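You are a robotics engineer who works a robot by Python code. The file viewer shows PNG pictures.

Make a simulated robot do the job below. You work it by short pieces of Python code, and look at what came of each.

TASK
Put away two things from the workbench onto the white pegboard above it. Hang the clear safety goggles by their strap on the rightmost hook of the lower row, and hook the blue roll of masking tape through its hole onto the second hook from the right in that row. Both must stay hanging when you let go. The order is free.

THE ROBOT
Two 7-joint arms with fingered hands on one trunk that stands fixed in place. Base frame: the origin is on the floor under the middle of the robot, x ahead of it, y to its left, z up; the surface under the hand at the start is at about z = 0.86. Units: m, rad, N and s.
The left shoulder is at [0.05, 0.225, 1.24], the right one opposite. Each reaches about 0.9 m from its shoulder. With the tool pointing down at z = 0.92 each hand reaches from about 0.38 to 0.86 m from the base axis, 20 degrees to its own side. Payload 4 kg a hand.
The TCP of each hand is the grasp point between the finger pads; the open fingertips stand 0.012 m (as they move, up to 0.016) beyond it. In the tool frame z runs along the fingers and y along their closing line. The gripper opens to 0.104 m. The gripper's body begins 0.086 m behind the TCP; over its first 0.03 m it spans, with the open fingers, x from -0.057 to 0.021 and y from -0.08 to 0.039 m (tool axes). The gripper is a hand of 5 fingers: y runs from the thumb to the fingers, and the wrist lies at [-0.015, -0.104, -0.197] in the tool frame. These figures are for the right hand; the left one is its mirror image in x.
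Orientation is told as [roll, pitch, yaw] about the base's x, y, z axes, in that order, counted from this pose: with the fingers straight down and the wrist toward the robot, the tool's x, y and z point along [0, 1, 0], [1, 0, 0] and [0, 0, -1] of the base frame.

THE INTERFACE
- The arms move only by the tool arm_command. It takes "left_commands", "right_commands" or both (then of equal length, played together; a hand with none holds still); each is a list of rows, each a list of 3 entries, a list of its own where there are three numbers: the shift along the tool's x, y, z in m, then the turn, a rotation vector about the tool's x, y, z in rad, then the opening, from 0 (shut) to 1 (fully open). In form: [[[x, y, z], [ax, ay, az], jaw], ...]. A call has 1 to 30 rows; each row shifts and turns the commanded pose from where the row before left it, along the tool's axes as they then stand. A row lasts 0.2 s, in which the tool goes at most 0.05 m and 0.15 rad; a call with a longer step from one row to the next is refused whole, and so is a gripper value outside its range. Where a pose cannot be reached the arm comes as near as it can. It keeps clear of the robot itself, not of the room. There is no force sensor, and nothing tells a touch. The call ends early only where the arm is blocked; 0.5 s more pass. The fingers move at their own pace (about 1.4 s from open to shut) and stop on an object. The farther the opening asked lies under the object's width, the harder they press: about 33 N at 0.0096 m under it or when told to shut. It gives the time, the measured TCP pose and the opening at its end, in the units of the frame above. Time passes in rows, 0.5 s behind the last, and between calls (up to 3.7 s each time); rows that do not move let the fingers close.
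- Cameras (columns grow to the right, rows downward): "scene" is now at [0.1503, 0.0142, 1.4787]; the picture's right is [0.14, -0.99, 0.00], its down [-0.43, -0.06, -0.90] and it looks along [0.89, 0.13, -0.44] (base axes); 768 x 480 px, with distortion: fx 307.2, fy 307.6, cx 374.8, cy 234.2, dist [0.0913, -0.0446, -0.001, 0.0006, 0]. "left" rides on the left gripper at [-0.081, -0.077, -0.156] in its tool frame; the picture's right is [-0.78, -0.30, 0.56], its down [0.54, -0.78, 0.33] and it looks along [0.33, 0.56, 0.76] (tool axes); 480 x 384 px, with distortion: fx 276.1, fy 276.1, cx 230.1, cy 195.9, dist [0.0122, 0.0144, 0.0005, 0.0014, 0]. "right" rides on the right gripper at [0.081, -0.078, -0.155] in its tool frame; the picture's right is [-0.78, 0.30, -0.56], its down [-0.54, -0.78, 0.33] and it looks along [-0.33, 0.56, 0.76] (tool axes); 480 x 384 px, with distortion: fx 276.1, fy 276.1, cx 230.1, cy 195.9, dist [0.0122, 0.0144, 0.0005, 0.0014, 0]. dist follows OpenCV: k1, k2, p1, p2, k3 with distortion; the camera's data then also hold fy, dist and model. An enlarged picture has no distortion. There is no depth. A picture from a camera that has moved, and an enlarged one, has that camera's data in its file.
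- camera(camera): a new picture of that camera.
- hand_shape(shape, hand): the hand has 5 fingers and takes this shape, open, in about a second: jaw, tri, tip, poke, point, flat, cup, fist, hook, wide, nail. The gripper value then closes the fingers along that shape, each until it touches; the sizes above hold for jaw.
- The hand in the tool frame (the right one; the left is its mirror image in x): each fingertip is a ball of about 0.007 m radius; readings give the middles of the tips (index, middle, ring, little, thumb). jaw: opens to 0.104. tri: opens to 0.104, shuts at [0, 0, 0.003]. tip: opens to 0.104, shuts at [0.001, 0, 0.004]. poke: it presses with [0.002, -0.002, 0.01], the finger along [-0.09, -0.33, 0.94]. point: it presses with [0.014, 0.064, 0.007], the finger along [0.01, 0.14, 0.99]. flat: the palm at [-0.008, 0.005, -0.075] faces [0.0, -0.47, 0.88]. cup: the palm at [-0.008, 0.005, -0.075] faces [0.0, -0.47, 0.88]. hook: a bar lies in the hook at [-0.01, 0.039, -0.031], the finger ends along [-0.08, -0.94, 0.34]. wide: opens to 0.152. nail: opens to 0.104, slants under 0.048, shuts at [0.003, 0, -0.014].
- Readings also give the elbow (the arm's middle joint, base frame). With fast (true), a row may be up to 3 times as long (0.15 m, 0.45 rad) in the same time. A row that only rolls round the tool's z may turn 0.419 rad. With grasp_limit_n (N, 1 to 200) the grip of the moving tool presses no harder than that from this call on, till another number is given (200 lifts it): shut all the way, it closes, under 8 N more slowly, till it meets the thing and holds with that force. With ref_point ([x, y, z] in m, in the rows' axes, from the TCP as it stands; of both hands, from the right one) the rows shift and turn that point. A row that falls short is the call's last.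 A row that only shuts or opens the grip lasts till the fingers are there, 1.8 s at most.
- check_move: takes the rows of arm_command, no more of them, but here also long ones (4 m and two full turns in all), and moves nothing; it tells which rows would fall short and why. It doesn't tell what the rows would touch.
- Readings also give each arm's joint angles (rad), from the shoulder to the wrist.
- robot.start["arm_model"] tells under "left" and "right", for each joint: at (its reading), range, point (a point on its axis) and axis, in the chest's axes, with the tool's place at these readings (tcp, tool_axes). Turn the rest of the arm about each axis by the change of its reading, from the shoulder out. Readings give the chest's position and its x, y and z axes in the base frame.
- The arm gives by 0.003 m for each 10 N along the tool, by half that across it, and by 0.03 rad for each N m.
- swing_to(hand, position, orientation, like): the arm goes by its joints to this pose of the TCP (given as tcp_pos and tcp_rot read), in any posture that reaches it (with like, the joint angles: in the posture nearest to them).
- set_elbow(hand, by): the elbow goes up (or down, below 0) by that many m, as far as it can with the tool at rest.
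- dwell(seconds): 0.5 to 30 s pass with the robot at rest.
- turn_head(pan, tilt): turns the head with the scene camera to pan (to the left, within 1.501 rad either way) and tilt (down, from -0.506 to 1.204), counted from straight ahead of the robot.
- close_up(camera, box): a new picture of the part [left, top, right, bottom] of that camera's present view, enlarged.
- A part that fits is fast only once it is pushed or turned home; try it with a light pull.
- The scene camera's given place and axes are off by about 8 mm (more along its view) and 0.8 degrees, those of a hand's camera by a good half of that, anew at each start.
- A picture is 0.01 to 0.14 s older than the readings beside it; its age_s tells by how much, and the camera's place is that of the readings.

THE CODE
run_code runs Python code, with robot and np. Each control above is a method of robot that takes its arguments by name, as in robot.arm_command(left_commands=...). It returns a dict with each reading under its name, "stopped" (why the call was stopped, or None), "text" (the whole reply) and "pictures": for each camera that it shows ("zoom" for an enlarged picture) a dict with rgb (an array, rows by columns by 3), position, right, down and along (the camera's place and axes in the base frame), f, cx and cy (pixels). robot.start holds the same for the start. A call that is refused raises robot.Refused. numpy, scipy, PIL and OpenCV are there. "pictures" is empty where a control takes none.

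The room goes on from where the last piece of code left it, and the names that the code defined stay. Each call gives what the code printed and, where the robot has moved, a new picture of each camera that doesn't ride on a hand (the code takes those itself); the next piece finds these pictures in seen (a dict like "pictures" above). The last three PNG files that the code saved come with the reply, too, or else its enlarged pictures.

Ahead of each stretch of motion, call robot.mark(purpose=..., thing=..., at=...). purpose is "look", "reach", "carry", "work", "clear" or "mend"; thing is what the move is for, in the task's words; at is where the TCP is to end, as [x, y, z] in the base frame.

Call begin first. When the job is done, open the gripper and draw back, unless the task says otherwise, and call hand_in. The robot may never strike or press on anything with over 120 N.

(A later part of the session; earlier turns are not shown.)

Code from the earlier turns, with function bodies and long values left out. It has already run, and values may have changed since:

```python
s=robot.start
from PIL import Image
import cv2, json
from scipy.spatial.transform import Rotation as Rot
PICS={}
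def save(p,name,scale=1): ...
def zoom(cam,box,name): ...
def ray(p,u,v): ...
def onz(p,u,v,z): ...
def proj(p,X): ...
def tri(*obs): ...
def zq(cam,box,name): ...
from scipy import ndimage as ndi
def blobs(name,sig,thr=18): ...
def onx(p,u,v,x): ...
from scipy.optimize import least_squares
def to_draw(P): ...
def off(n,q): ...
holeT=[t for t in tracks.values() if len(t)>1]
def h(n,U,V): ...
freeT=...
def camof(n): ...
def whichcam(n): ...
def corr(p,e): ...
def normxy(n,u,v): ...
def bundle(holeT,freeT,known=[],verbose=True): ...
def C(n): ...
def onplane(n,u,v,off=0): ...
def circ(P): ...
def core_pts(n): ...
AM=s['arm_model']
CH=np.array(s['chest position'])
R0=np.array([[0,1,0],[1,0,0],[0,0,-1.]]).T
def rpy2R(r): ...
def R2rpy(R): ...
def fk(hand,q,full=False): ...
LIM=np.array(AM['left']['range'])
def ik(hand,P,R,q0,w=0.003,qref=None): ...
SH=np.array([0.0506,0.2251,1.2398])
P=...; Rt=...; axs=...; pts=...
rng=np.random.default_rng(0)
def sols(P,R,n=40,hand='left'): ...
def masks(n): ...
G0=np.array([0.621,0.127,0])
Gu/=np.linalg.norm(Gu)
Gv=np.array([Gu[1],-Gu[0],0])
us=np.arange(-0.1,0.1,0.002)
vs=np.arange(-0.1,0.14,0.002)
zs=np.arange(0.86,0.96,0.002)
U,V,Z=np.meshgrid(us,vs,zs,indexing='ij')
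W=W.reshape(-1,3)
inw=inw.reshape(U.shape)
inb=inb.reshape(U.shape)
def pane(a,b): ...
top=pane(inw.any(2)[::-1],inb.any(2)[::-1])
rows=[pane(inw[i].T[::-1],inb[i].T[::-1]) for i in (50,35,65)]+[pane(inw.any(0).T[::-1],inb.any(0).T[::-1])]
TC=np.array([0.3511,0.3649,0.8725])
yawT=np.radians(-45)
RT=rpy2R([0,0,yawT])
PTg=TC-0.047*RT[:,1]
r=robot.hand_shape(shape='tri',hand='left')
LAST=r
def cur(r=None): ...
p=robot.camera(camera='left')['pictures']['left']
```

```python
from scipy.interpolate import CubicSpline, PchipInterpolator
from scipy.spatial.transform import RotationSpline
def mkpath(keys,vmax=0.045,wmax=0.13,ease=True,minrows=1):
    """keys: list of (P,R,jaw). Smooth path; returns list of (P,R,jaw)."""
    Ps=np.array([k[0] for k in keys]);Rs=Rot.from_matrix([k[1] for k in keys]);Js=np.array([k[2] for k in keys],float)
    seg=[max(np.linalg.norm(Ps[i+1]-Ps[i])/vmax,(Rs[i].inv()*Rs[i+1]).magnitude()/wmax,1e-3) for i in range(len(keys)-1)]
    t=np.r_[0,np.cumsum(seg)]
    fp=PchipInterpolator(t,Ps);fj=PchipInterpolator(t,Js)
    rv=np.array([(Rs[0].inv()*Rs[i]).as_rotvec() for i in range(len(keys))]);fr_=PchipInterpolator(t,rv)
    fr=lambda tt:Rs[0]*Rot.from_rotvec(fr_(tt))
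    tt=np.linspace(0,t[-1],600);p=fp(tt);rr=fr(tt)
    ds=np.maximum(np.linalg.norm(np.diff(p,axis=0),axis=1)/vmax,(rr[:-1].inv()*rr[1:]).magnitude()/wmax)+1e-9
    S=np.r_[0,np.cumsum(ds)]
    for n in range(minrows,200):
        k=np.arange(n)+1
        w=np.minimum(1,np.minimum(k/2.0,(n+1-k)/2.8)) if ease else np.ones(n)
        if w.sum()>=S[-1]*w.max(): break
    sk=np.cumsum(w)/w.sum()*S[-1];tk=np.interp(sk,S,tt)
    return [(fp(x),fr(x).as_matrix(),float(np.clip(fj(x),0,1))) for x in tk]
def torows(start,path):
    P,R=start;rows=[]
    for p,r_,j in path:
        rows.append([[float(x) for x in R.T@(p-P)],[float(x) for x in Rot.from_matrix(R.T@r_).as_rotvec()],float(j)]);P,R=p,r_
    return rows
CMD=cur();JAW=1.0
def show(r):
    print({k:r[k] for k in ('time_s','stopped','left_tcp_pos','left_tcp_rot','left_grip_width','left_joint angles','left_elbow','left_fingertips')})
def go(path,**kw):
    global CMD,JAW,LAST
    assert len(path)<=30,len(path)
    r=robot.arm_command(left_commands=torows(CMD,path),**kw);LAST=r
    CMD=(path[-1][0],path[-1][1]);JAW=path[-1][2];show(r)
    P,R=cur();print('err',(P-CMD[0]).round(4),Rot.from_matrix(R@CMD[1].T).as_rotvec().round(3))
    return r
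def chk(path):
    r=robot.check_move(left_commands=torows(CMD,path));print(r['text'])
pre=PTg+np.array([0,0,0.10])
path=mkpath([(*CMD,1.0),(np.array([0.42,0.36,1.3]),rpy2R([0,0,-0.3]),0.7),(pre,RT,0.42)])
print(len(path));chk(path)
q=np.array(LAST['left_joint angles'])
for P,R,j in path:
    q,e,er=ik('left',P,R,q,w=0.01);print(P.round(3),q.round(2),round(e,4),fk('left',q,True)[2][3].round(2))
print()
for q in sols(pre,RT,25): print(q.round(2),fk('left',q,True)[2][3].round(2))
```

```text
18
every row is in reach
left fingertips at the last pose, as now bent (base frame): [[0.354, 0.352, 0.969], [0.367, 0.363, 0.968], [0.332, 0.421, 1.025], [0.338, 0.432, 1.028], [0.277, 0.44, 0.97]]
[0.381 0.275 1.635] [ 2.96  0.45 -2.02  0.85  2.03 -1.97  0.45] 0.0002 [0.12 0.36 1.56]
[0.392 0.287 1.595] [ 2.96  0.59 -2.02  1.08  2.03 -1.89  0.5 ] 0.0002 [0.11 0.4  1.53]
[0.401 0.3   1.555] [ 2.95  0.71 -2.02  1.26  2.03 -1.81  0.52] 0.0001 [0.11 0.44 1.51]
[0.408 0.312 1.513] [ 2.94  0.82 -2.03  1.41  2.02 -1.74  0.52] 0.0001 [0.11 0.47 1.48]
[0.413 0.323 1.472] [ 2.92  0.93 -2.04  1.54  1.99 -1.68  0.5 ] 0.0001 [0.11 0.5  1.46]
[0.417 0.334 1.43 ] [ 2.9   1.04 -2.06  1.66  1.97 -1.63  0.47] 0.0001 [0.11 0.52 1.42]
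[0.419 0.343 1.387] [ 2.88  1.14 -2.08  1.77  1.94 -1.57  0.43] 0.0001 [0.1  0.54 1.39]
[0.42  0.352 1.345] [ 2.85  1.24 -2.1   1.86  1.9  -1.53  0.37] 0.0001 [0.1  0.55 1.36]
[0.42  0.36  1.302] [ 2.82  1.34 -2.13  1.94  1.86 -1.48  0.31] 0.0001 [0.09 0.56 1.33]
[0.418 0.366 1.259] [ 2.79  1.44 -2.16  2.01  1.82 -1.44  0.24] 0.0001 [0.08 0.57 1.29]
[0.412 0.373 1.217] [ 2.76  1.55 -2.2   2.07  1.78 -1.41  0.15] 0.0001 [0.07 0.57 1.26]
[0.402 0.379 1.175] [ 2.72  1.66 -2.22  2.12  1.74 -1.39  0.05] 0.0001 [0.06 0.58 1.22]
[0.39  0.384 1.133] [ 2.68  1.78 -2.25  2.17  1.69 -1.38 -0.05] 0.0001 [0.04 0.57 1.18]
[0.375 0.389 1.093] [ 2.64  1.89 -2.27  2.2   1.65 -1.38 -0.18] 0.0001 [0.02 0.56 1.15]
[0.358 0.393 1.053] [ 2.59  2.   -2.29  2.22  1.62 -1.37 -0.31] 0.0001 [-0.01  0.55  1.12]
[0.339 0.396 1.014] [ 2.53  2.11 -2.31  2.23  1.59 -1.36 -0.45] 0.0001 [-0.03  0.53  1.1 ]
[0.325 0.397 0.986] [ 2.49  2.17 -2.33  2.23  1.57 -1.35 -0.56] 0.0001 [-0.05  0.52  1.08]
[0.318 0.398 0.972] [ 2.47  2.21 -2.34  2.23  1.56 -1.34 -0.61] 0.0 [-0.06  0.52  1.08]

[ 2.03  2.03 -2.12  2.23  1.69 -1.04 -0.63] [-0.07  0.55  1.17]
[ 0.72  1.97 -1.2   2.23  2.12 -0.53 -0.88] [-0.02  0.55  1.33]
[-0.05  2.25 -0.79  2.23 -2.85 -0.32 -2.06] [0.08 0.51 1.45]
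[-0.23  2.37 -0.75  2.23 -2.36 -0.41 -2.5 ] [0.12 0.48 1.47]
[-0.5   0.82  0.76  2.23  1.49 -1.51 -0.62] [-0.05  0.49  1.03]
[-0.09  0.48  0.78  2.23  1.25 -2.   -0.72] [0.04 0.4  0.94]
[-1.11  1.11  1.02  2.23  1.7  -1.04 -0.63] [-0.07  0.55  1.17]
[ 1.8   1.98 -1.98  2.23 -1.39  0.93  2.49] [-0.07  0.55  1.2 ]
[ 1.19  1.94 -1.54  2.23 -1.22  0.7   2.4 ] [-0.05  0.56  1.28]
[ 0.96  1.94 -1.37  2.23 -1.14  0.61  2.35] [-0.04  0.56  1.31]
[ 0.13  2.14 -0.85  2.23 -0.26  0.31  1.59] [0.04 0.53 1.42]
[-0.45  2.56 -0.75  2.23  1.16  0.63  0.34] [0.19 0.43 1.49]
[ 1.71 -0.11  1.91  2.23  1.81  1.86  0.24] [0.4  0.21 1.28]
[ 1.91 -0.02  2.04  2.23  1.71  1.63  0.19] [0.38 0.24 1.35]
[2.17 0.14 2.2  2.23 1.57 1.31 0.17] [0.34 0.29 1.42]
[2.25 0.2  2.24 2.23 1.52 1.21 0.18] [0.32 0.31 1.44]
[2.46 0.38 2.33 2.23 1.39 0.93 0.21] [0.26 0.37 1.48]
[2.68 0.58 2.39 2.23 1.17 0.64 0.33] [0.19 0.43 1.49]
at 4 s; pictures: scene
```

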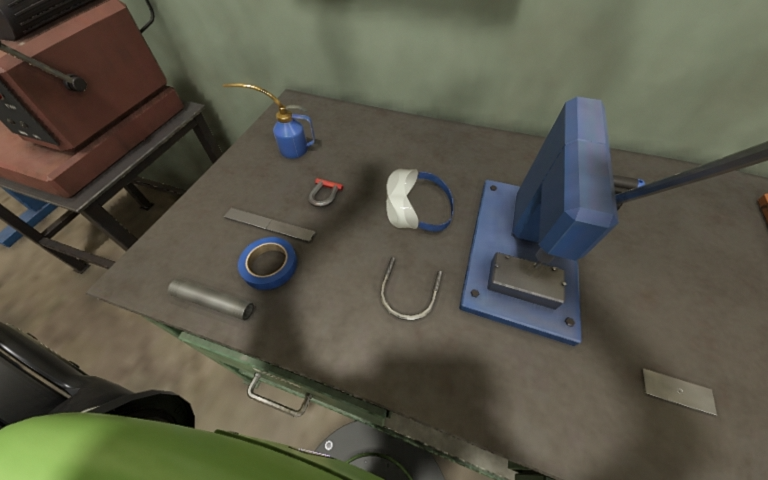

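```python
r=robot.check_move(left_commands=torows(CMD,path));print([k for k in r])
q0=np.array(LAST['left_joint angles'])
def jpath(q0,q1,n=12,pr=True):
    A=fk('left',q0)[0];Bp=fk('left',q1)[0];d=(Bp-A)/np.linalg.norm(Bp-A);mx=0
    for a in np.linspace(0,1,n):
        P,R,pts,_=fk('left',q0+(q1-q0)*a,True);dev=np.linalg.norm((P-A)-d*((P-A)@d));mx=max(mx,dev)
        if pr: print(round(a,2),P.round(2),'dev',round(dev,2),'elbow',pts[3].round(2),'wrist',pts[5].round(2),'z',R[:,2].round(2))
    return mx
for yw in (-45,-30,-20):
    R_=rpy2R([0,0,np.radians(yw)]);P_=TC-0.047*R_[:,1]+[0,0,0.1]
    for ref in ([-0.5,0.82,0.76,2.23,1.49,-1.51,-0.62],[-0.8,1.0,0.8,2.23,1.49,-1.2,-0.62]):
        q,e,er=ik('left',P_,R_,np.array(ref),w=0.001);print(yw,q.round(2),round(e,4),fk('left',q,True)[2][3].round(2),jpath(q0,q,pr=False))
q,e,er=ik('left',pre,RT,np.array([-0.5,0.82,0.76,2.23,1.49,-1.51,-0.62]),w=0.001);jpath(q0,q)
```

```text
['stopped', 'text', 'every row is in reach', 'left fingertips at the last pose, as now bent (base frame)', 'pictures']
-45 [-0.5   0.82  0.76  2.23  1.49 -1.51 -0.62] 0.0 [-0.05  0.49  1.03] 0.28422687202188035
-45 [-0.79  0.99  0.85  2.23  1.6  -1.25 -0.61] 0.0 [-0.07  0.53  1.1 ] 0.28697975116711083
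-30 [-0.53  0.73  0.79  2.36  1.31 -1.49 -0.36] 0.0 [-0.06  0.47  1.01] 0.2995182249208847
-30 [-0.81  0.91  0.87  2.36  1.4  -1.22 -0.3 ] 0.0 [-0.09  0.51  1.09] 0.3022660781246436
-20 [-0.52  0.66  0.78  2.44  1.17 -1.51 -0.18] 0.0 [-0.07  0.45  1.  ] 0.3066594022741029
-20 [-0.78  0.85  0.84  2.44  1.23 -1.24 -0.08] 0.0 [-0.1   0.5   1.07] 0.30887198294385865
0.0 [0.38 0.27 1.65] dev 0.0 elbow [0.12 0.33 1.57] wrist [0.27 0.26 1.85] z [ 0.  0. -1.]
0.09 [0.47 0.22 1.55] dev 0.12 elbow [0.21 0.35 1.53] wrist [0.4  0.23 1.77] z [-0.19  0.09 -0.98]
0.18 [0.52 0.18 1.45] dev 0.2 elbow [0.29 0.36 1.46] wrist [0.49 0.21 1.67] z [-0.3   0.14 -0.94]
0.27 [0.54 0.15 1.35] dev 0.25 elbow [0.34 0.37 1.38] wrist [0.55 0.2  1.57] z [-0.36  0.13 -0.93]
0.36 [0.54 0.14 1.27] dev 0.28 elbow [0.36 0.39 1.29] wrist [0.57 0.22 1.48] z [-0.39  0.04 -0.92]
0.45 [0.53 0.14 1.2 ] dev 0.28 elbow [0.35 0.4  1.2 ] wrist [0.57 0.25 1.39] z [-0.39 -0.08 -0.91]
0.55 [0.52 0.16 1.14] dev 0.27 elbow [0.31 0.42 1.12] wrist [0.56 0.3  1.31] z [-0.37 -0.23 -0.9 ]
0.64 [0.49 0.19 1.09] dev 0.24 elbow [0.26 0.43 1.05] wrist [0.52 0.36 1.24] z [-0.31 -0.34 -0.89]
0.73 [0.46 0.24 1.04] dev 0.2 elbow [0.18 0.45 1.01] wrist [0.46 0.41 1.19] z [-0.22 -0.39 -0.89]
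0.82 [0.42 0.3  1.  ] dev 0.14 elbow [0.1  0.46 0.99] wrist [0.39 0.45 1.16] z [-0.12 -0.35 -0.93]
0.91 [0.37 0.35 0.98] dev 0.07 elbow [0.02 0.48 1.  ] wrist [0.32 0.48 1.15] z [-0.04 -0.21 -0.98]
1.0 [0.32 0.4  0.97] dev 0.0 elbow [-0.05  0.49  1.03] wrist [0.25 0.48 1.17] z [ 0. -0. -1.]
at 4 s; pictures: scene
```

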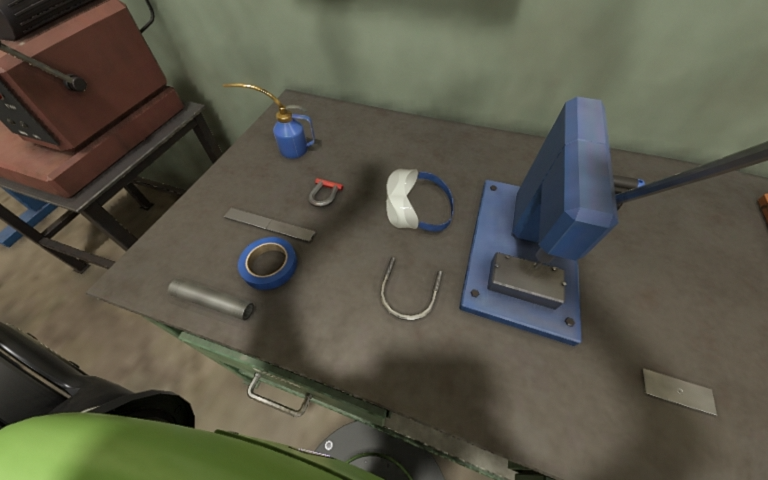

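```python
pre=PTg+np.array([0,0,0.11])
qp,e,er=ik('left',pre,RT,np.array([-0.55,0.88,0.76,2.23,1.49,-1.42,-0.62]),w=0.001);print(qp)
robot.mark(purpose="reach",thing="blue roll of masking tape",at=list(map(float,PTg)))
def snap(name,cam='left',scale=2):
    p=robot.camera(camera=cam)['pictures'][cam];p['cam']=cam;save(p,name,scale);return p
def zz(cam,box,name,scale=1):
    p=zq(cam,box,name);p['cam']=cam;save(p,name,scale);return p
try:
    r=robot.swing_to(hand='left',position=list(map(float,pre)),orientation=[0,0,float(yawT)],like=list(map(float,qp)));LAST=r;show(r)
    CMD=(pre,RT);snap('L2');snap('S2','scene')
except robot.Refused as e: print('refused',e)
```

```text
[-0.5589  0.8809  0.7936  2.2356  1.5357 -1.4599 -0.5943]
{'time_s': 11.6, 'stopped': None, 'left_tcp_pos': [0.3168, 0.398, 0.9823], 'left_tcp_rot': [0.001, 0.001, -0.783], 'left_grip_width': 0.1024, 'left_joint angles': [-0.538, 0.867, 0.787, 2.238, 1.522, -1.48, -0.59], 'left_elbow': [-0.0487, 0.4988, 1.0456], 'left_fingertips': [[-0.0087, 0.0575, 0.003], [0.0088, 0.0595, 0.0044], [0.025, -0.0071, -0.0555], [0.0377, -0.0074, -0.0623], [-0.0001, -0.0598, 0.0018]]}
at 12 s; pictures: scene, L2.png, S2.png
```

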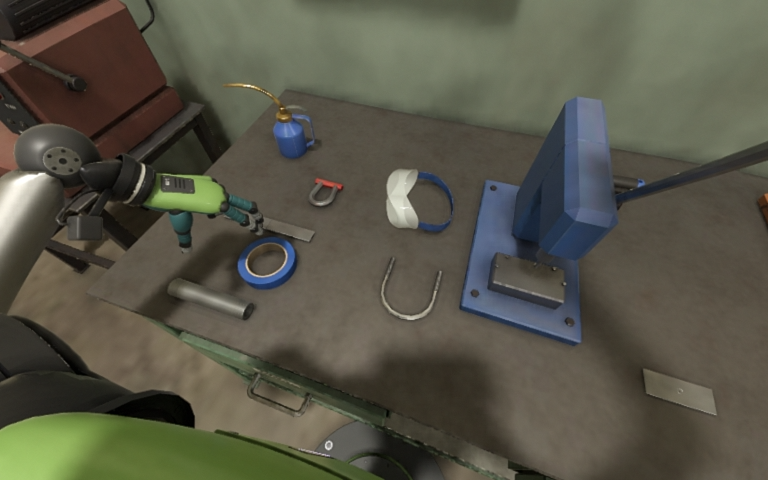

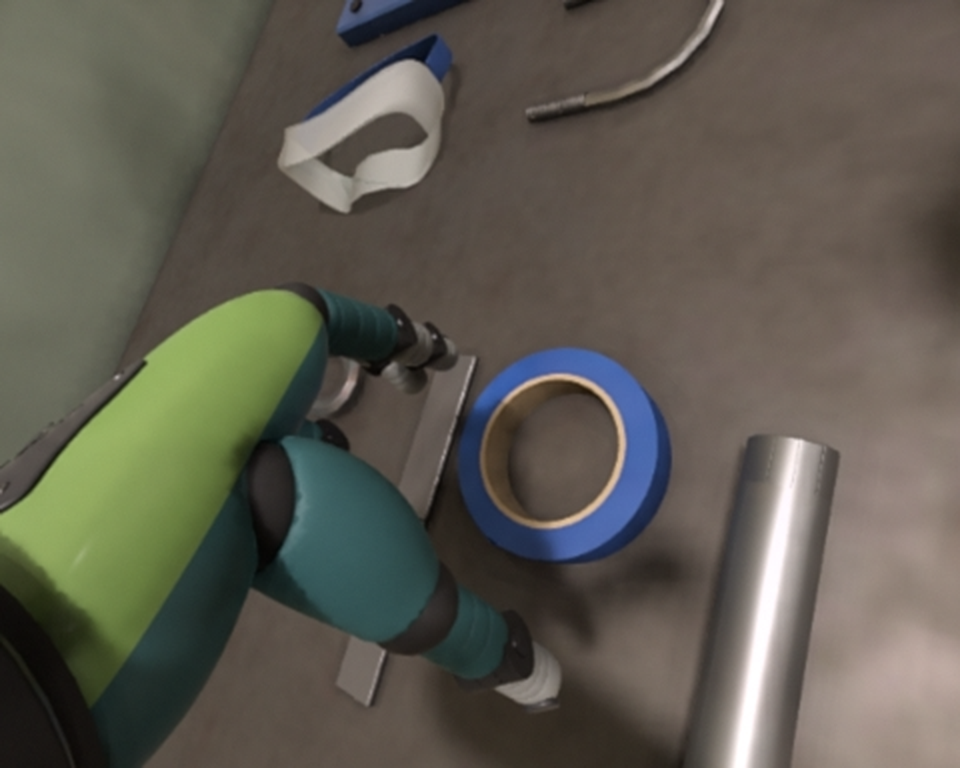

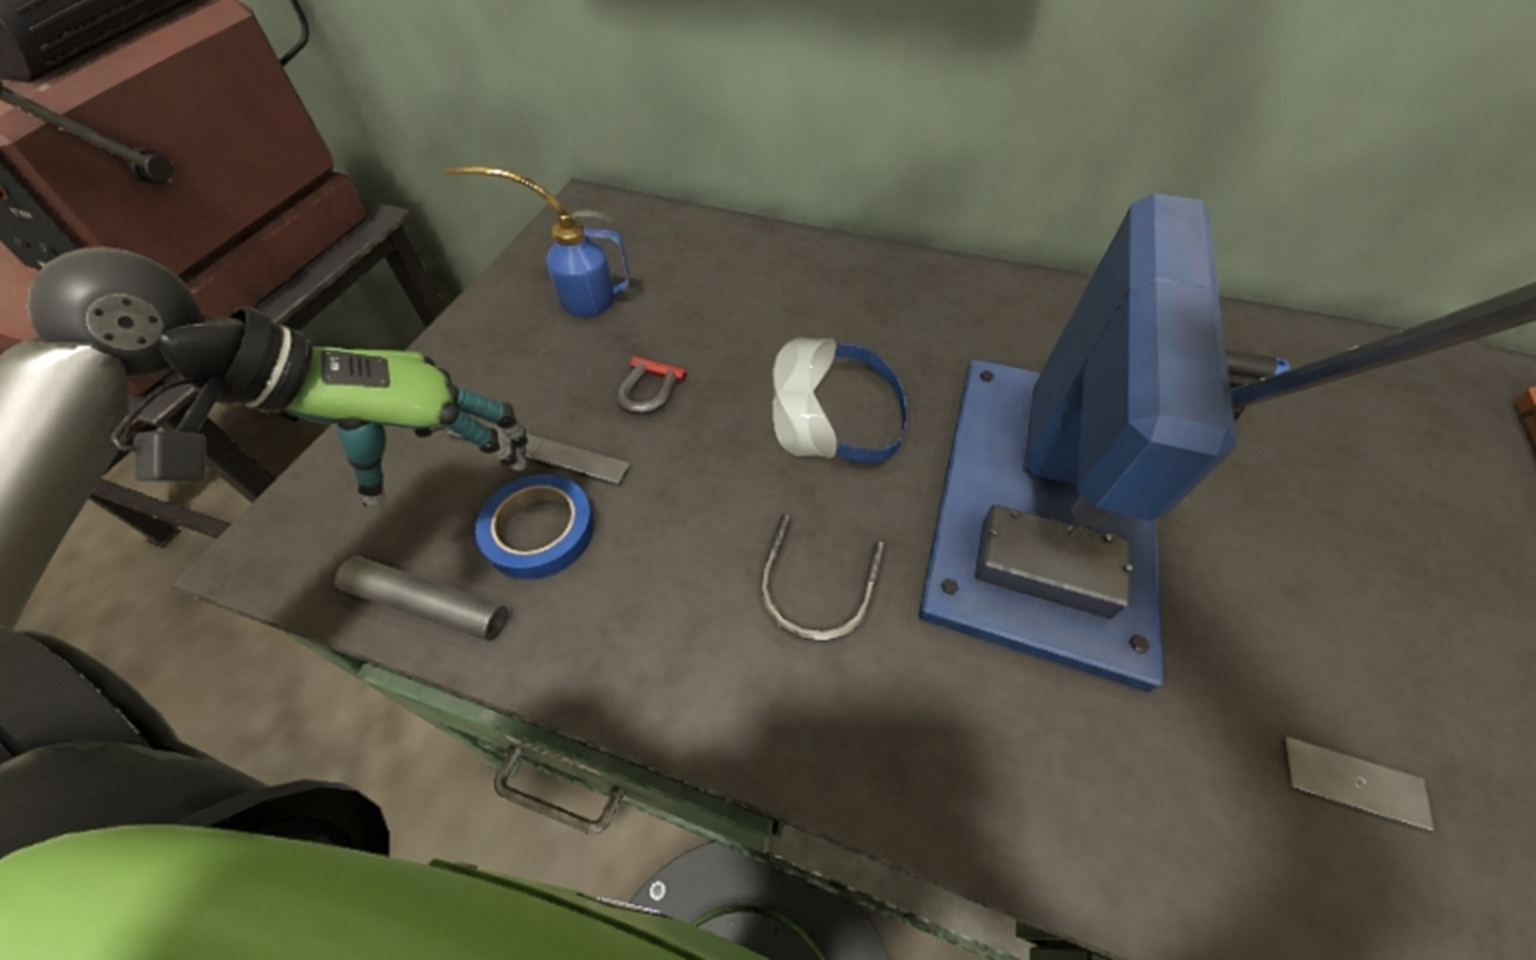

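```python
zz('left',[115,0,255,112],'gL2',2)
zz('left',[190,160,360,296],'tL2',2)
zz('scene',[150,180,310,280],'hS2',2)
for z in (0.88,0.885,0.89):
    print(z,[circ(np.array([onz(C(n),u,v,z) for u,v in core_pts(n)])) for n in ('t2','tL','tL2')])
```

```text
0.88 [(array([0.3534, 0.3681]), np.float64(0.04143224431446452), np.float64(9.922991170213326e-05)), (array([0.3513, 0.3661]), np.float64(0.04136607674136317), np.float64(0.00012240041583418685)), (array([0.3498, 0.3625]), np.float64(0.041617193142466244), np.float64(0.0001144862170473977))]
0.885 [(array([0.3513, 0.3649]), np.float64(0.04105130806014593), np.float64(9.831757225478254e-05)), (array([0.3511, 0.365 ]), np.float64(0.041143541660898224), np.float64(0.00012174194424267903)), (array([0.3469, 0.3631]), np.float64(0.04080791376797232), np.float64(0.00011225994162793286))]
0.89 [(array([0.3492, 0.3618]), np.float64(0.04067037180582758), np.float64(9.74052328074367e-05)), (array([0.3509, 0.364 ]), np.float64(0.04092100658043135), np.float64(0.00012108347265116214)), (array([0.3441, 0.3637]), np.float64(0.03999863439347569), np.float64(0.00011003366620846243))]
at 12 s; pictures: gL2.png, tL2.png, hS2.png
```

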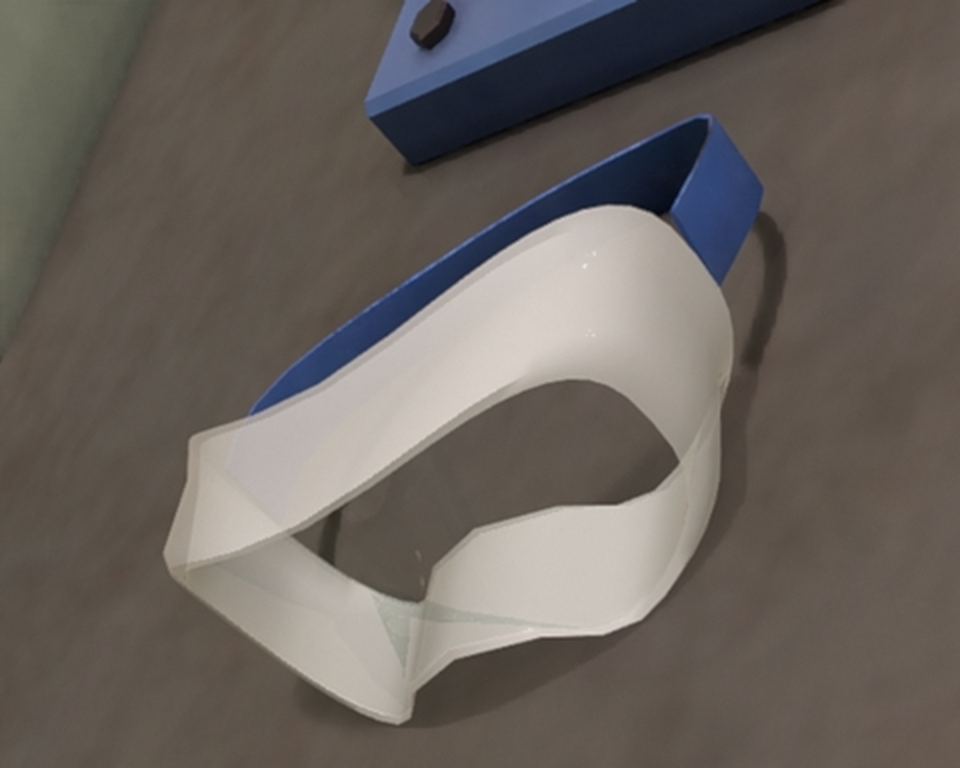

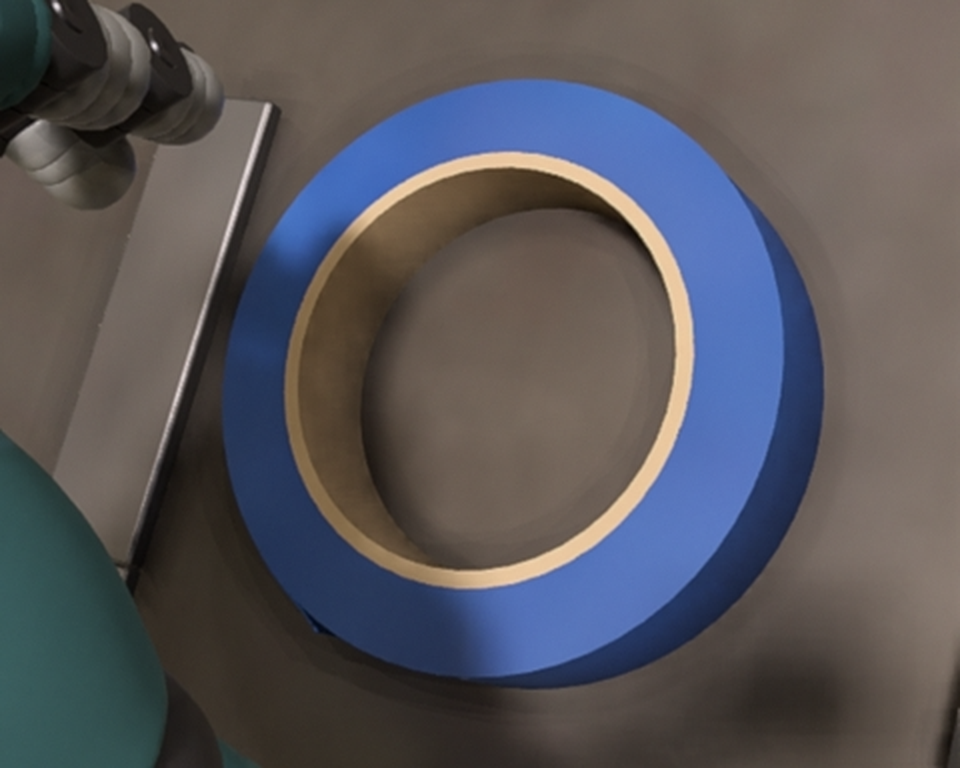

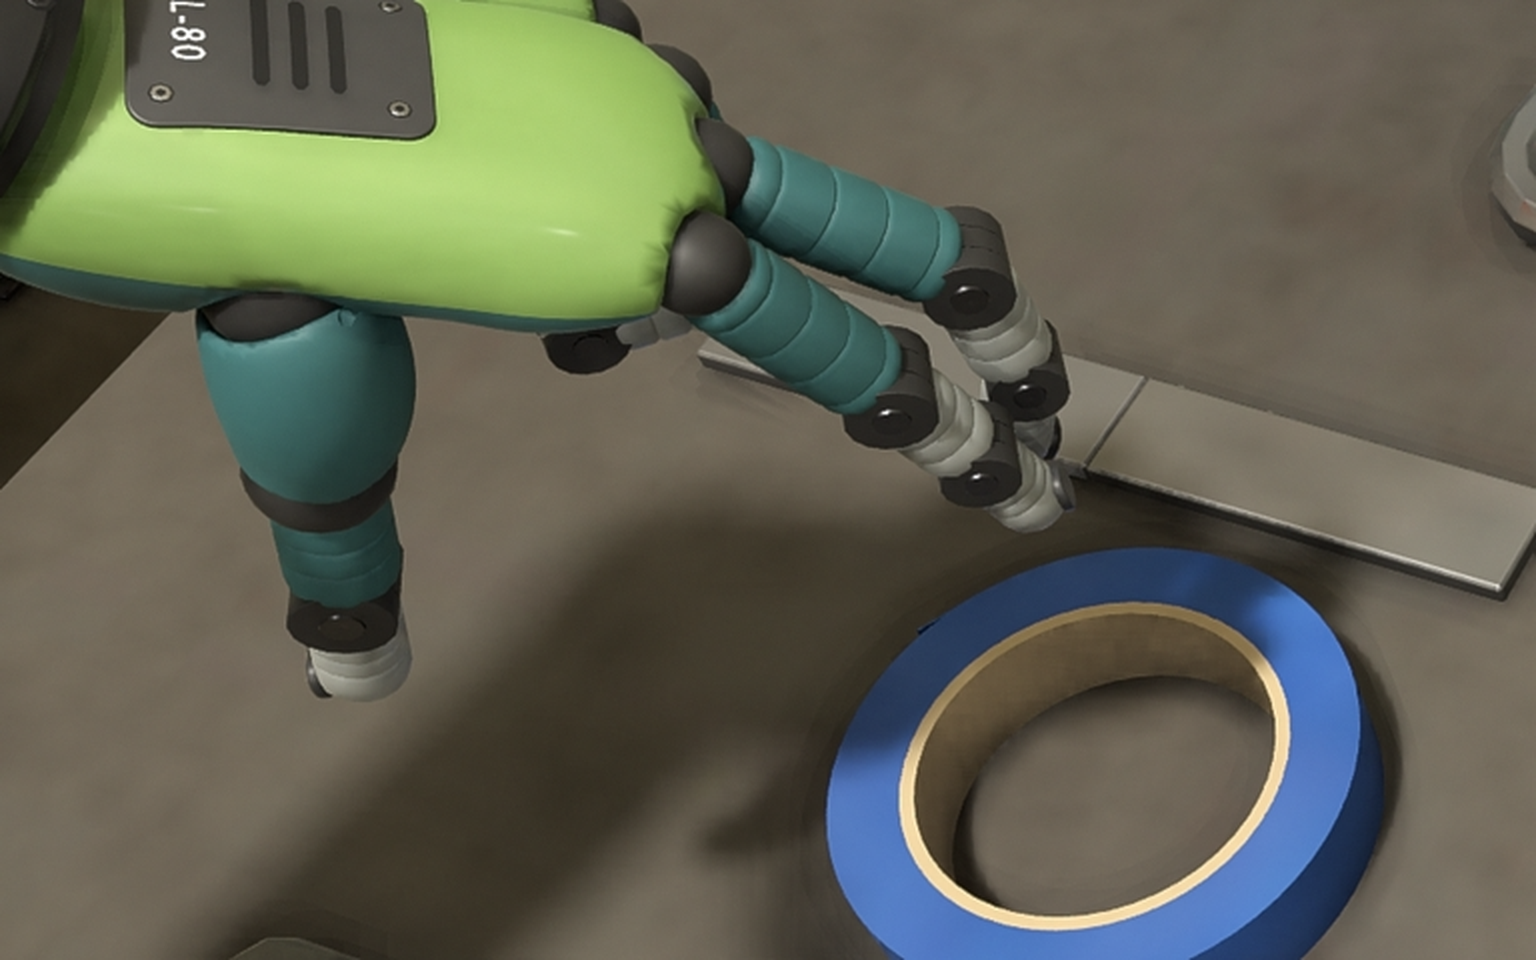

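```python
def tipsW(r=None):
    r=r or LAST;P,R=cur(r);return P+np.array(r['left_fingertips'])@R.T
def overlay(n,pts,name,scale=2,rad=None,p=None):
    p=p or C(n);im=cv2.resize(PICS[n]['rgb'],None,fx=scale,fy=scale,interpolation=cv2.INTER_CUBIC).copy()
    for X in pts:
        uv=proj(p,X)[0];d=(X-p['position'])@p['along']
        if d<=0.01 or np.abs(uv).max()>5000: continue
        c=(int((uv[0]+.5)*scale),int((uv[1]+.5)*scale))
        cv2.circle(im,c,2,(255,0,0),-1)
        if rad: cv2.circle(im,c,int(rad/d*p['f']*scale),(255,0,0),1)
    Image.fromarray(im).save(name+'.png')
TW2=tipsW()
overlay('tL2',TW2,'o1',rad=0.007);overlay('hS2',TW2,'o2',rad=0.007);overlay('L2',TW2,'o3',rad=0.007)
def ctr(n,z=0.884):
    c,r_,_=circ(np.array([onz(C(n),u,v,z) for u,v in core_pts(n)]));uv=proj(C(n),np.r_[c,z])[0];return (n,*uv)
freeT['tapeC']=[ctr('t2'),ctr('tL'),ctr('tL2')]
freeT['stripR']+=[h('tL2',276,105)];freeT['stripMid']+=[h('tL2',129,570)]
freeT['bolt']+=[h('gL2',431,22)];freeT['strapNearTop']+=[h('gL2',670,213)]
ERR,plane,PT,HX=bundle(holeT,freeT)
```

```text
E [[ 0.0032  0.0024  0.0092  0.01   -0.0062  0.0075]
 [-0.0026  0.0007  0.0028 -0.0086  0.0001  0.0062]
 [-0.0009 -0.0025  0.0135  0.0109  0.0009 -0.007 ]] 
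sd [[0.0013 0.0007 0.0003 0.0016 0.0007 0.0003]
 [0.0012 0.0015 0.001  0.0019 0.001  0.0006]
 [0.0019 0.0018 0.0014 0.0021 0.0018 0.0011]] 
plane [ 0.976  -0.0606  0.0005] [0.002  0.0023 0.001 ] hole rms 0.2524533672194652
tipL [ 0.887  -0.0204  1.6176] [0.0023 0.0012 0.0015] [0.2 0.  0.1]
tipR [ 0.8888 -0.0425  1.6176] [0.0024 0.0012 0.0015] [0.3 0.6 0.8]
bendL [ 0.8939 -0.0206  1.6003] [0.0023 0.0012 0.0015] [0.9 0.1 0.5]
bendR [ 0.8957 -0.0424  1.6004] [0.0024 0.0012 0.0015] [0.6 0.6 0.8]
plateTR [ 0.9796 -0.0439  1.6188] [0.0027 0.0013 0.0016] [0.3 0.6 0.5]
Stip [0.8816 0.2219 1.6172] [0.0118 0.0036 0.0025] [0.5 0.4]
cornerBR [ 0.9832 -0.1064  1.2991] [0.005  0.0017 0.0024] [0.1 0.  0.2]
beigeTip [0.866  0.4491 1.6161] [0.0029 0.0018 0.0016] [0.6 0.7 1. ]
shelfRfrontTop [0.8478 0.0623 1.4243] [0.0045 0.0017 0.0019] [2.2 1.6]
benchBL [0.9522 0.7075 0.8603] [0.0044 0.0038 0.0046] [0.4 0.4 0.3 0.7 1. ]
strapFarTop [0.6895 0.1523 0.9063] [0.0014 0.0012 0.0023] [0.9 1.1 0.2 0.4]
strapFarBot [0.6884 0.1549 0.8858] [0.0015 0.0012 0.0024] [1.  1.  0.4 0.3]
strapNearTop [0.5452 0.103  0.9039] [0.0006 0.0013 0.0017] [1.4 0.4 0.6 0.3 0.9]
strapNearBot [0.5433 0.1059 0.8868] [0.0011 0.0012 0.0023] [0.7 0.8 0.6 0.2]
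stripMid [0.4226 0.427  0.8655] [0.0011 0.0011 0.0019] [0.4 1.1 0.3]
stripR [0.4291 0.3185 0.8641] [0.0009 0.0012 0.0018] [0.5 1.1 0.6]
bolt [ 0.7231 -0.0234  0.886 ] [0.001  0.0014 0.002 ] [1.6 0.7 0.5 0.8 3.1]
bolt2 [ 0.4343 -0.0402  0.8872] [0.0037 0.0017 0.007 ] [0.  0.1]
bolt3 [ 0.4427 -0.1989  0.8895] [0.0037 0.003  0.0066] [0.1 0.5]
spout [0.6428 0.6265 1.0419] [0.003  0.0034 0.003 ] [0.8 1.5 0.7]
tapeC [0.3474 0.3657 0.8866] [0.0009 0.0012 0.0019] [1.4 0.8 0.7]
at 12 s; pictures: o1.png, o2.png, o3.png
```

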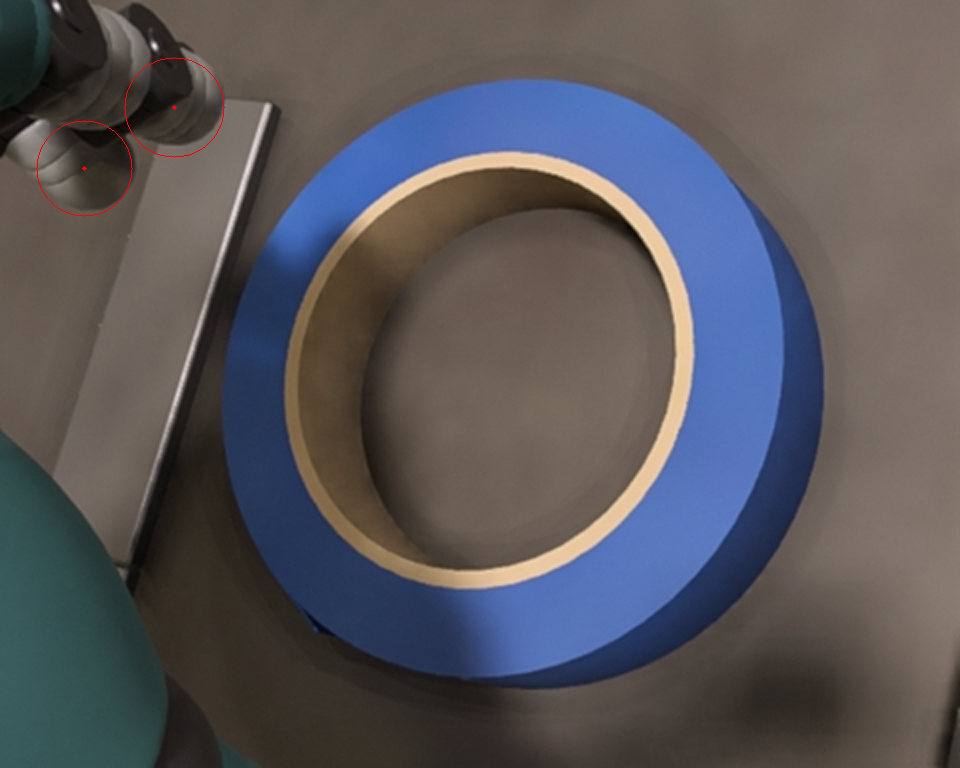

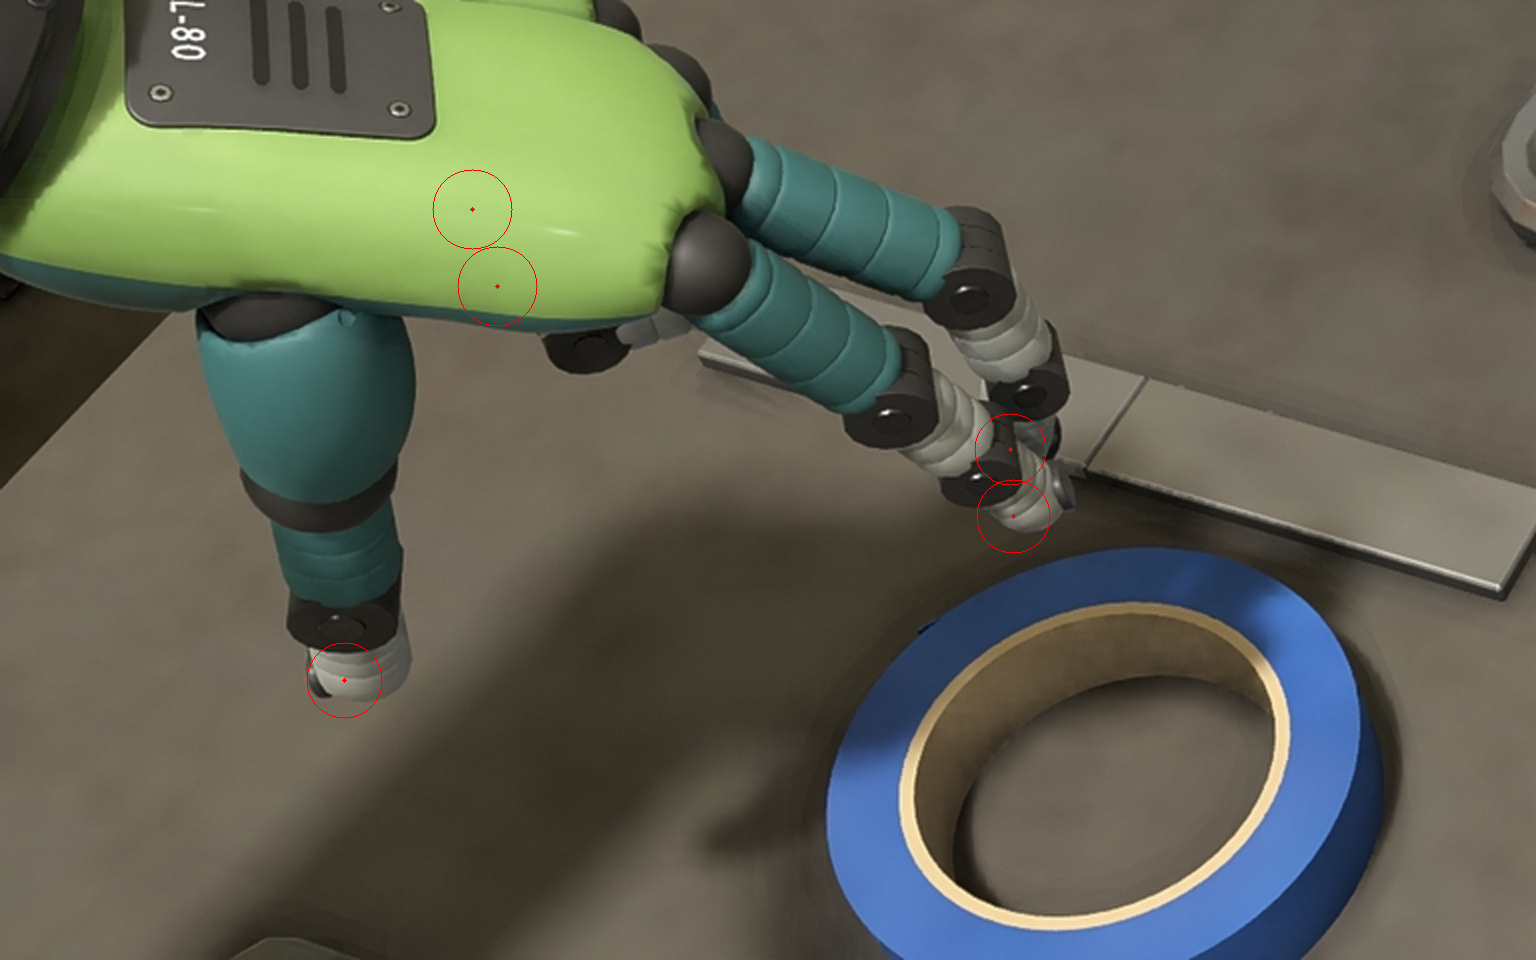

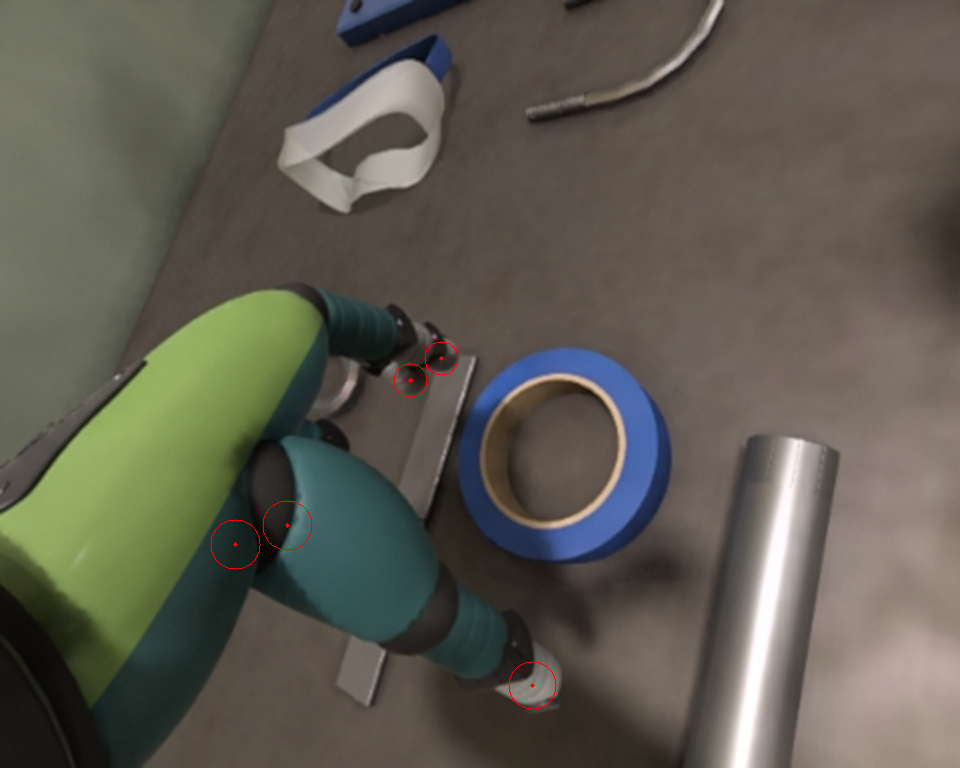

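```python
KN=[(*h('hS2',1028,497),TW2[0],0.0015),(*h('hS2',360,664),TW2[4],0.0015),(*h('tL2',177,97),TW2[0],0.001),(*h('tL2',88,164),TW2[1],0.001)]
ERR,plane,PT,HX=bundle(holeT,freeT,KN,verbose=False);print(PT['tapeC'],PT['stripR'],PT['tipL'])
TC=np.r_[PT['tapeC'][:2],0.878];PTg=TC-0.047*RT[:,1];print(PTg)
robot.mark(purpose="reach",thing="blue roll of masking tape",at=list(map(float,PTg)))
dz=[0.092,0.072,0.052,0.034,0.019,0.008,0.002,0.0]
js=[0.7,0.5,0.45,0.45,0.45,0.45,0.45,0.45]
path=[(PTg+[0,0,d],RT,j) for d,j in zip(dz,js)]
go(path)
snap('L3');zz('scene',[170,200,330,300],'hS3',2);
```

```text
[0.3469 0.3648 0.8861] [0.4286 0.3178 0.8634] [ 0.8871 -0.021   1.6166]
[0.3136 0.3981 0.878 ]
{'time_s': 13.7, 'stopped': None, 'left_tcp_pos': [0.3163, 0.3941, 0.8941], 'left_tcp_rot': [-0.001, -0.04, -0.785], 'left_grip_width': 0.0462, 'left_joint angles': [-0.586, 0.738, 0.623, 2.142, 1.408, -1.311, -0.789], 'left_elbow': [-0.0762, 0.4695, 1.0229], 'left_fingertips': [[-0.0089, 0.0275, 0.0017], [0.0086, 0.03, 0.0041], [0.025, -0.0071, -0.0555], [0.0357, -0.0082, -0.0622], [0.0002, -0.0309, 0.0024]]}
err [ 0.0027 -0.004   0.0161] [-0.029 -0.028  0.   ]
at 14 s; pictures: scene, L3.png, hS3.png
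```

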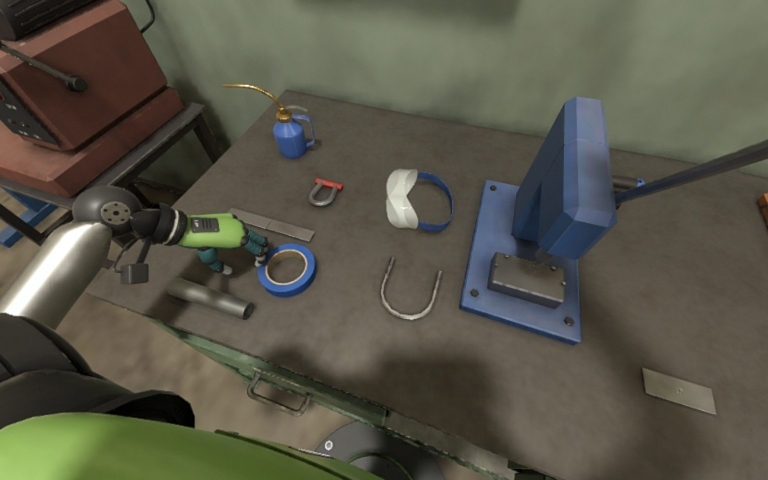

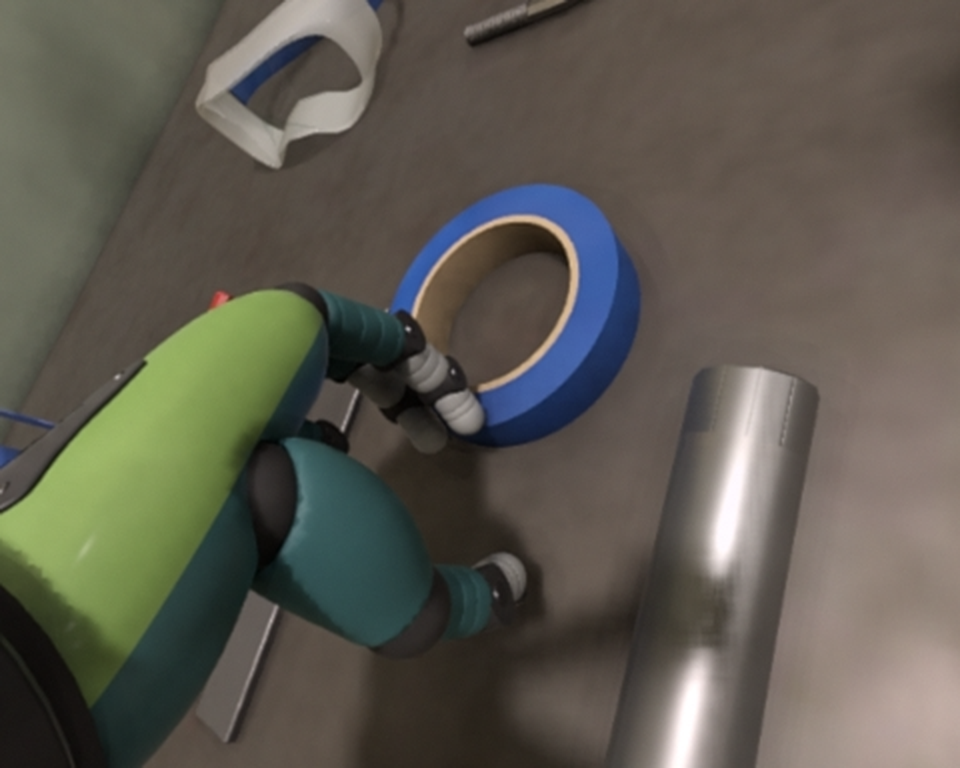

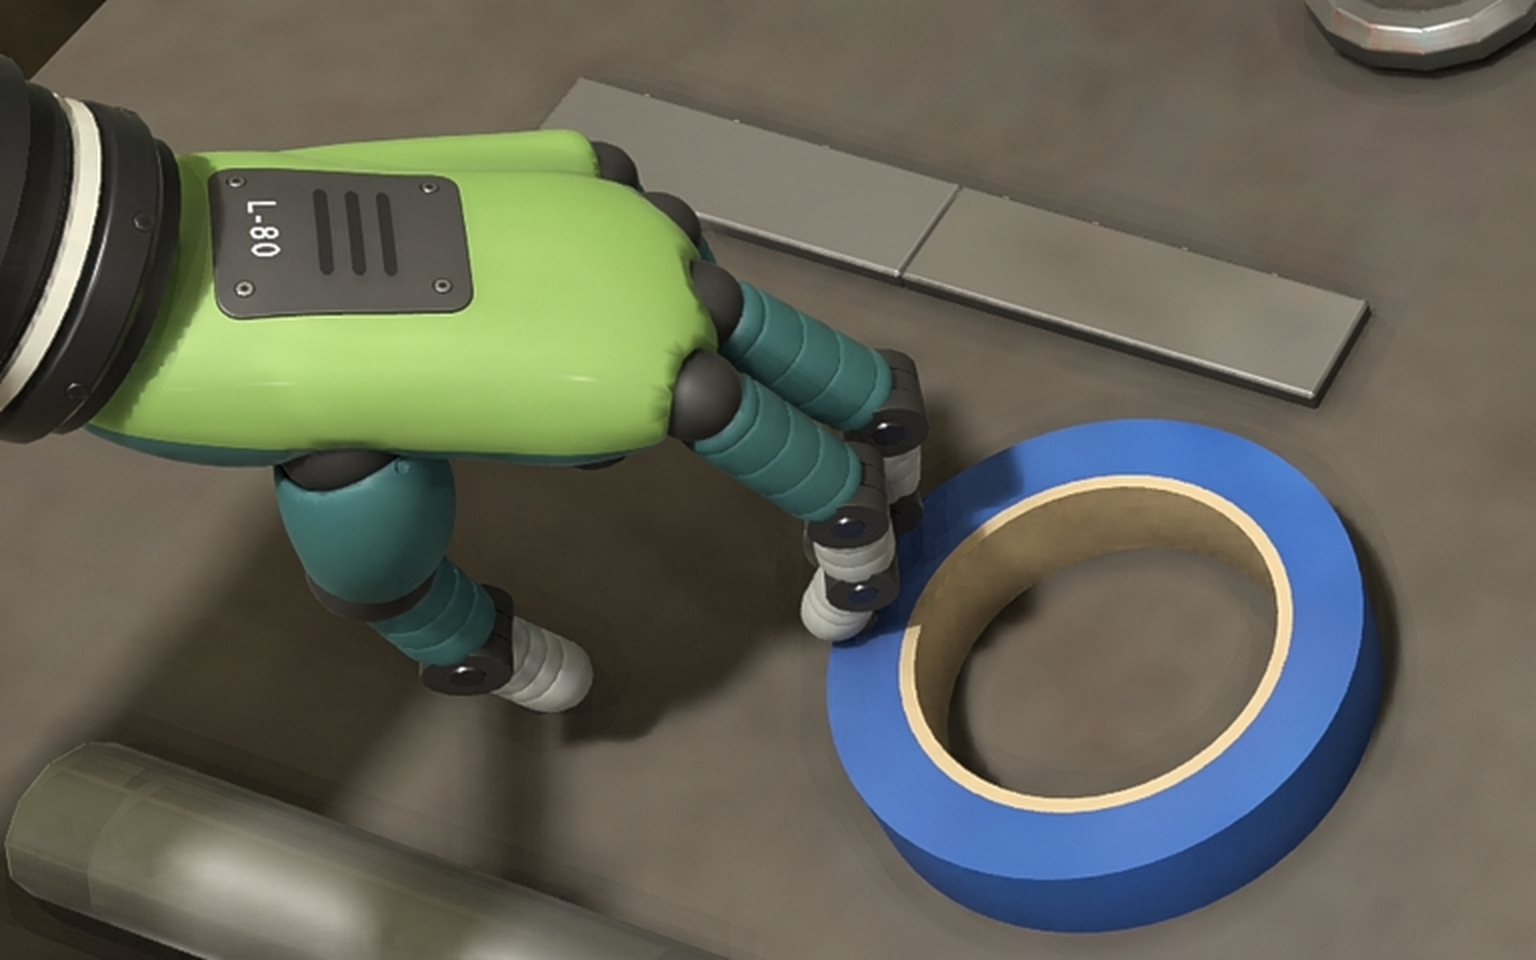

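```python
print(LAST['text'])
zz('left',[180,80,350,240],'tL3',2)
def corepts2(n):
    im=PICS[n]['rgb'].astype(int);m=(im[...,0]>170)&(im[...,0]-im[...,2]>45)&(im[...,0]>im[...,1]+10)
    lab,k=ndi.label(m);m=lab==(np.bincount(lab.ravel())[1:].argmax()+1)
    v,u=np.nonzero(m);return np.c_[u,v][::7].astype(float)
for z in (0.882,0.886,0.89):
    print(z,[circ(np.array([onz(C(n),u,v,z) for u,v in corepts2(n)])) for n in ('hS2','hS3','tL2','tL3')])
print(tipsW())
overlay('hS3',tipsW(),'o2',rad=0.007)
```

```text
time_s: 13.7
left_tcp_pos: [0.3163, 0.3941, 0.8941]
left_tcp_rot: [-0.001, -0.04, -0.785]
left_grip_width: 0.0462
left_shape: tri
left_fingertips: [[-0.0089, 0.0275, 0.0017], [0.0086, 0.03, 0.0041], [0.025, -0.0071, -0.0555], [0.0357, -0.0082, -0.0622], [0.0002, -0.0309, 0.0024]]
left_joint angles: [-0.586, 0.738, 0.623, 2.142, 1.408, -1.311, -0.789]
left_elbow: [-0.0762, 0.4695, 1.0229]
right_tcp_pos: [0.3054, -0.0897, 1.6541]
right_tcp_rot: [0.002, -0.004, 0.199]
right_grip_width: 0.1037
right_shape: jaw
right_fingertips: [[0.0059, 0.0585, 0.0034], [-0.0112, 0.059, 0.0042], [-0.0286, 0.0593, 0.0], [-0.0432, 0.057, -0.0183], [0.0003, -0.0584, 0.0012]]
right_joint angles: [2.93, 0.239, -1.672, 0.822, 2.173, -2.011, 0.569]
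right_elbow: [0.1266, -0.2888, 1.5756]
left joints allow a turn about the tool's z of: [2.967, -2.618]
chest position: [0.0, -0.0001, 1.2393]
chest axes: [[1.0, 0.0001, 0.0009], [-0.0001, 1.0, 0.001], [-0.0009, -0.001, 1.0]]
head pan, tilt: [0.4, 0.948]
0.882 [(array([0.3479, 0.367 ]), np.float64(0.03934109425167625), np.float64(0.0007730223065388431)), (array([0.348 , 0.3204]), np.float64(0.03929537019360724), np.float64(0.0007679001114307883)), (array([0.3491, 0.3643]), np.float64(0.039135663881766716), np.float64(0.0007631844998813973)), (array([0.3491, 0.3171]), np.float64(0.0391304931678781), np.float64(0.0007468858225863234))]
0.886 [(array([0.3463, 0.3645]), np.float64(0.03905070240008109), np.float64(0.0007673163295397132)), (array([0.3463, 0.3182]), np.float64(0.03900542390119064), np.float64(0.000762234054865888)), (array([0.3469, 0.3647]), np.float64(0.03852008213560053), np.float64(0.0007511800415309243)), (array([0.3455, 0.319 ]), np.float64(0.038165537361857085), np.float64(0.0007284676593435115))]
0.89 [(array([0.3446, 0.362 ]), np.float64(0.0387603105484884), np.float64(0.0007616103525405772)), (array([0.3447, 0.316 ]), np.float64(0.03871547760877524), np.float64(0.0007565679983009868)), (array([0.3447, 0.3652]), np.float64(0.037904500389429906), np.float64(0.0007391755831804557)), (array([0.3418, 0.3209]), np.float64(0.03720058155584336), np.float64(0.0007100494961006925))]
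[[0.3295 0.3683 0.8935]
 [0.3437 0.3789 0.8912]
 [0.3274 0.4184 0.9492]
 [0.334  0.4269 0.9559]
 [0.2947 0.416  0.8905]]
at 14 s; pictures: tL3.png, o2.png
```

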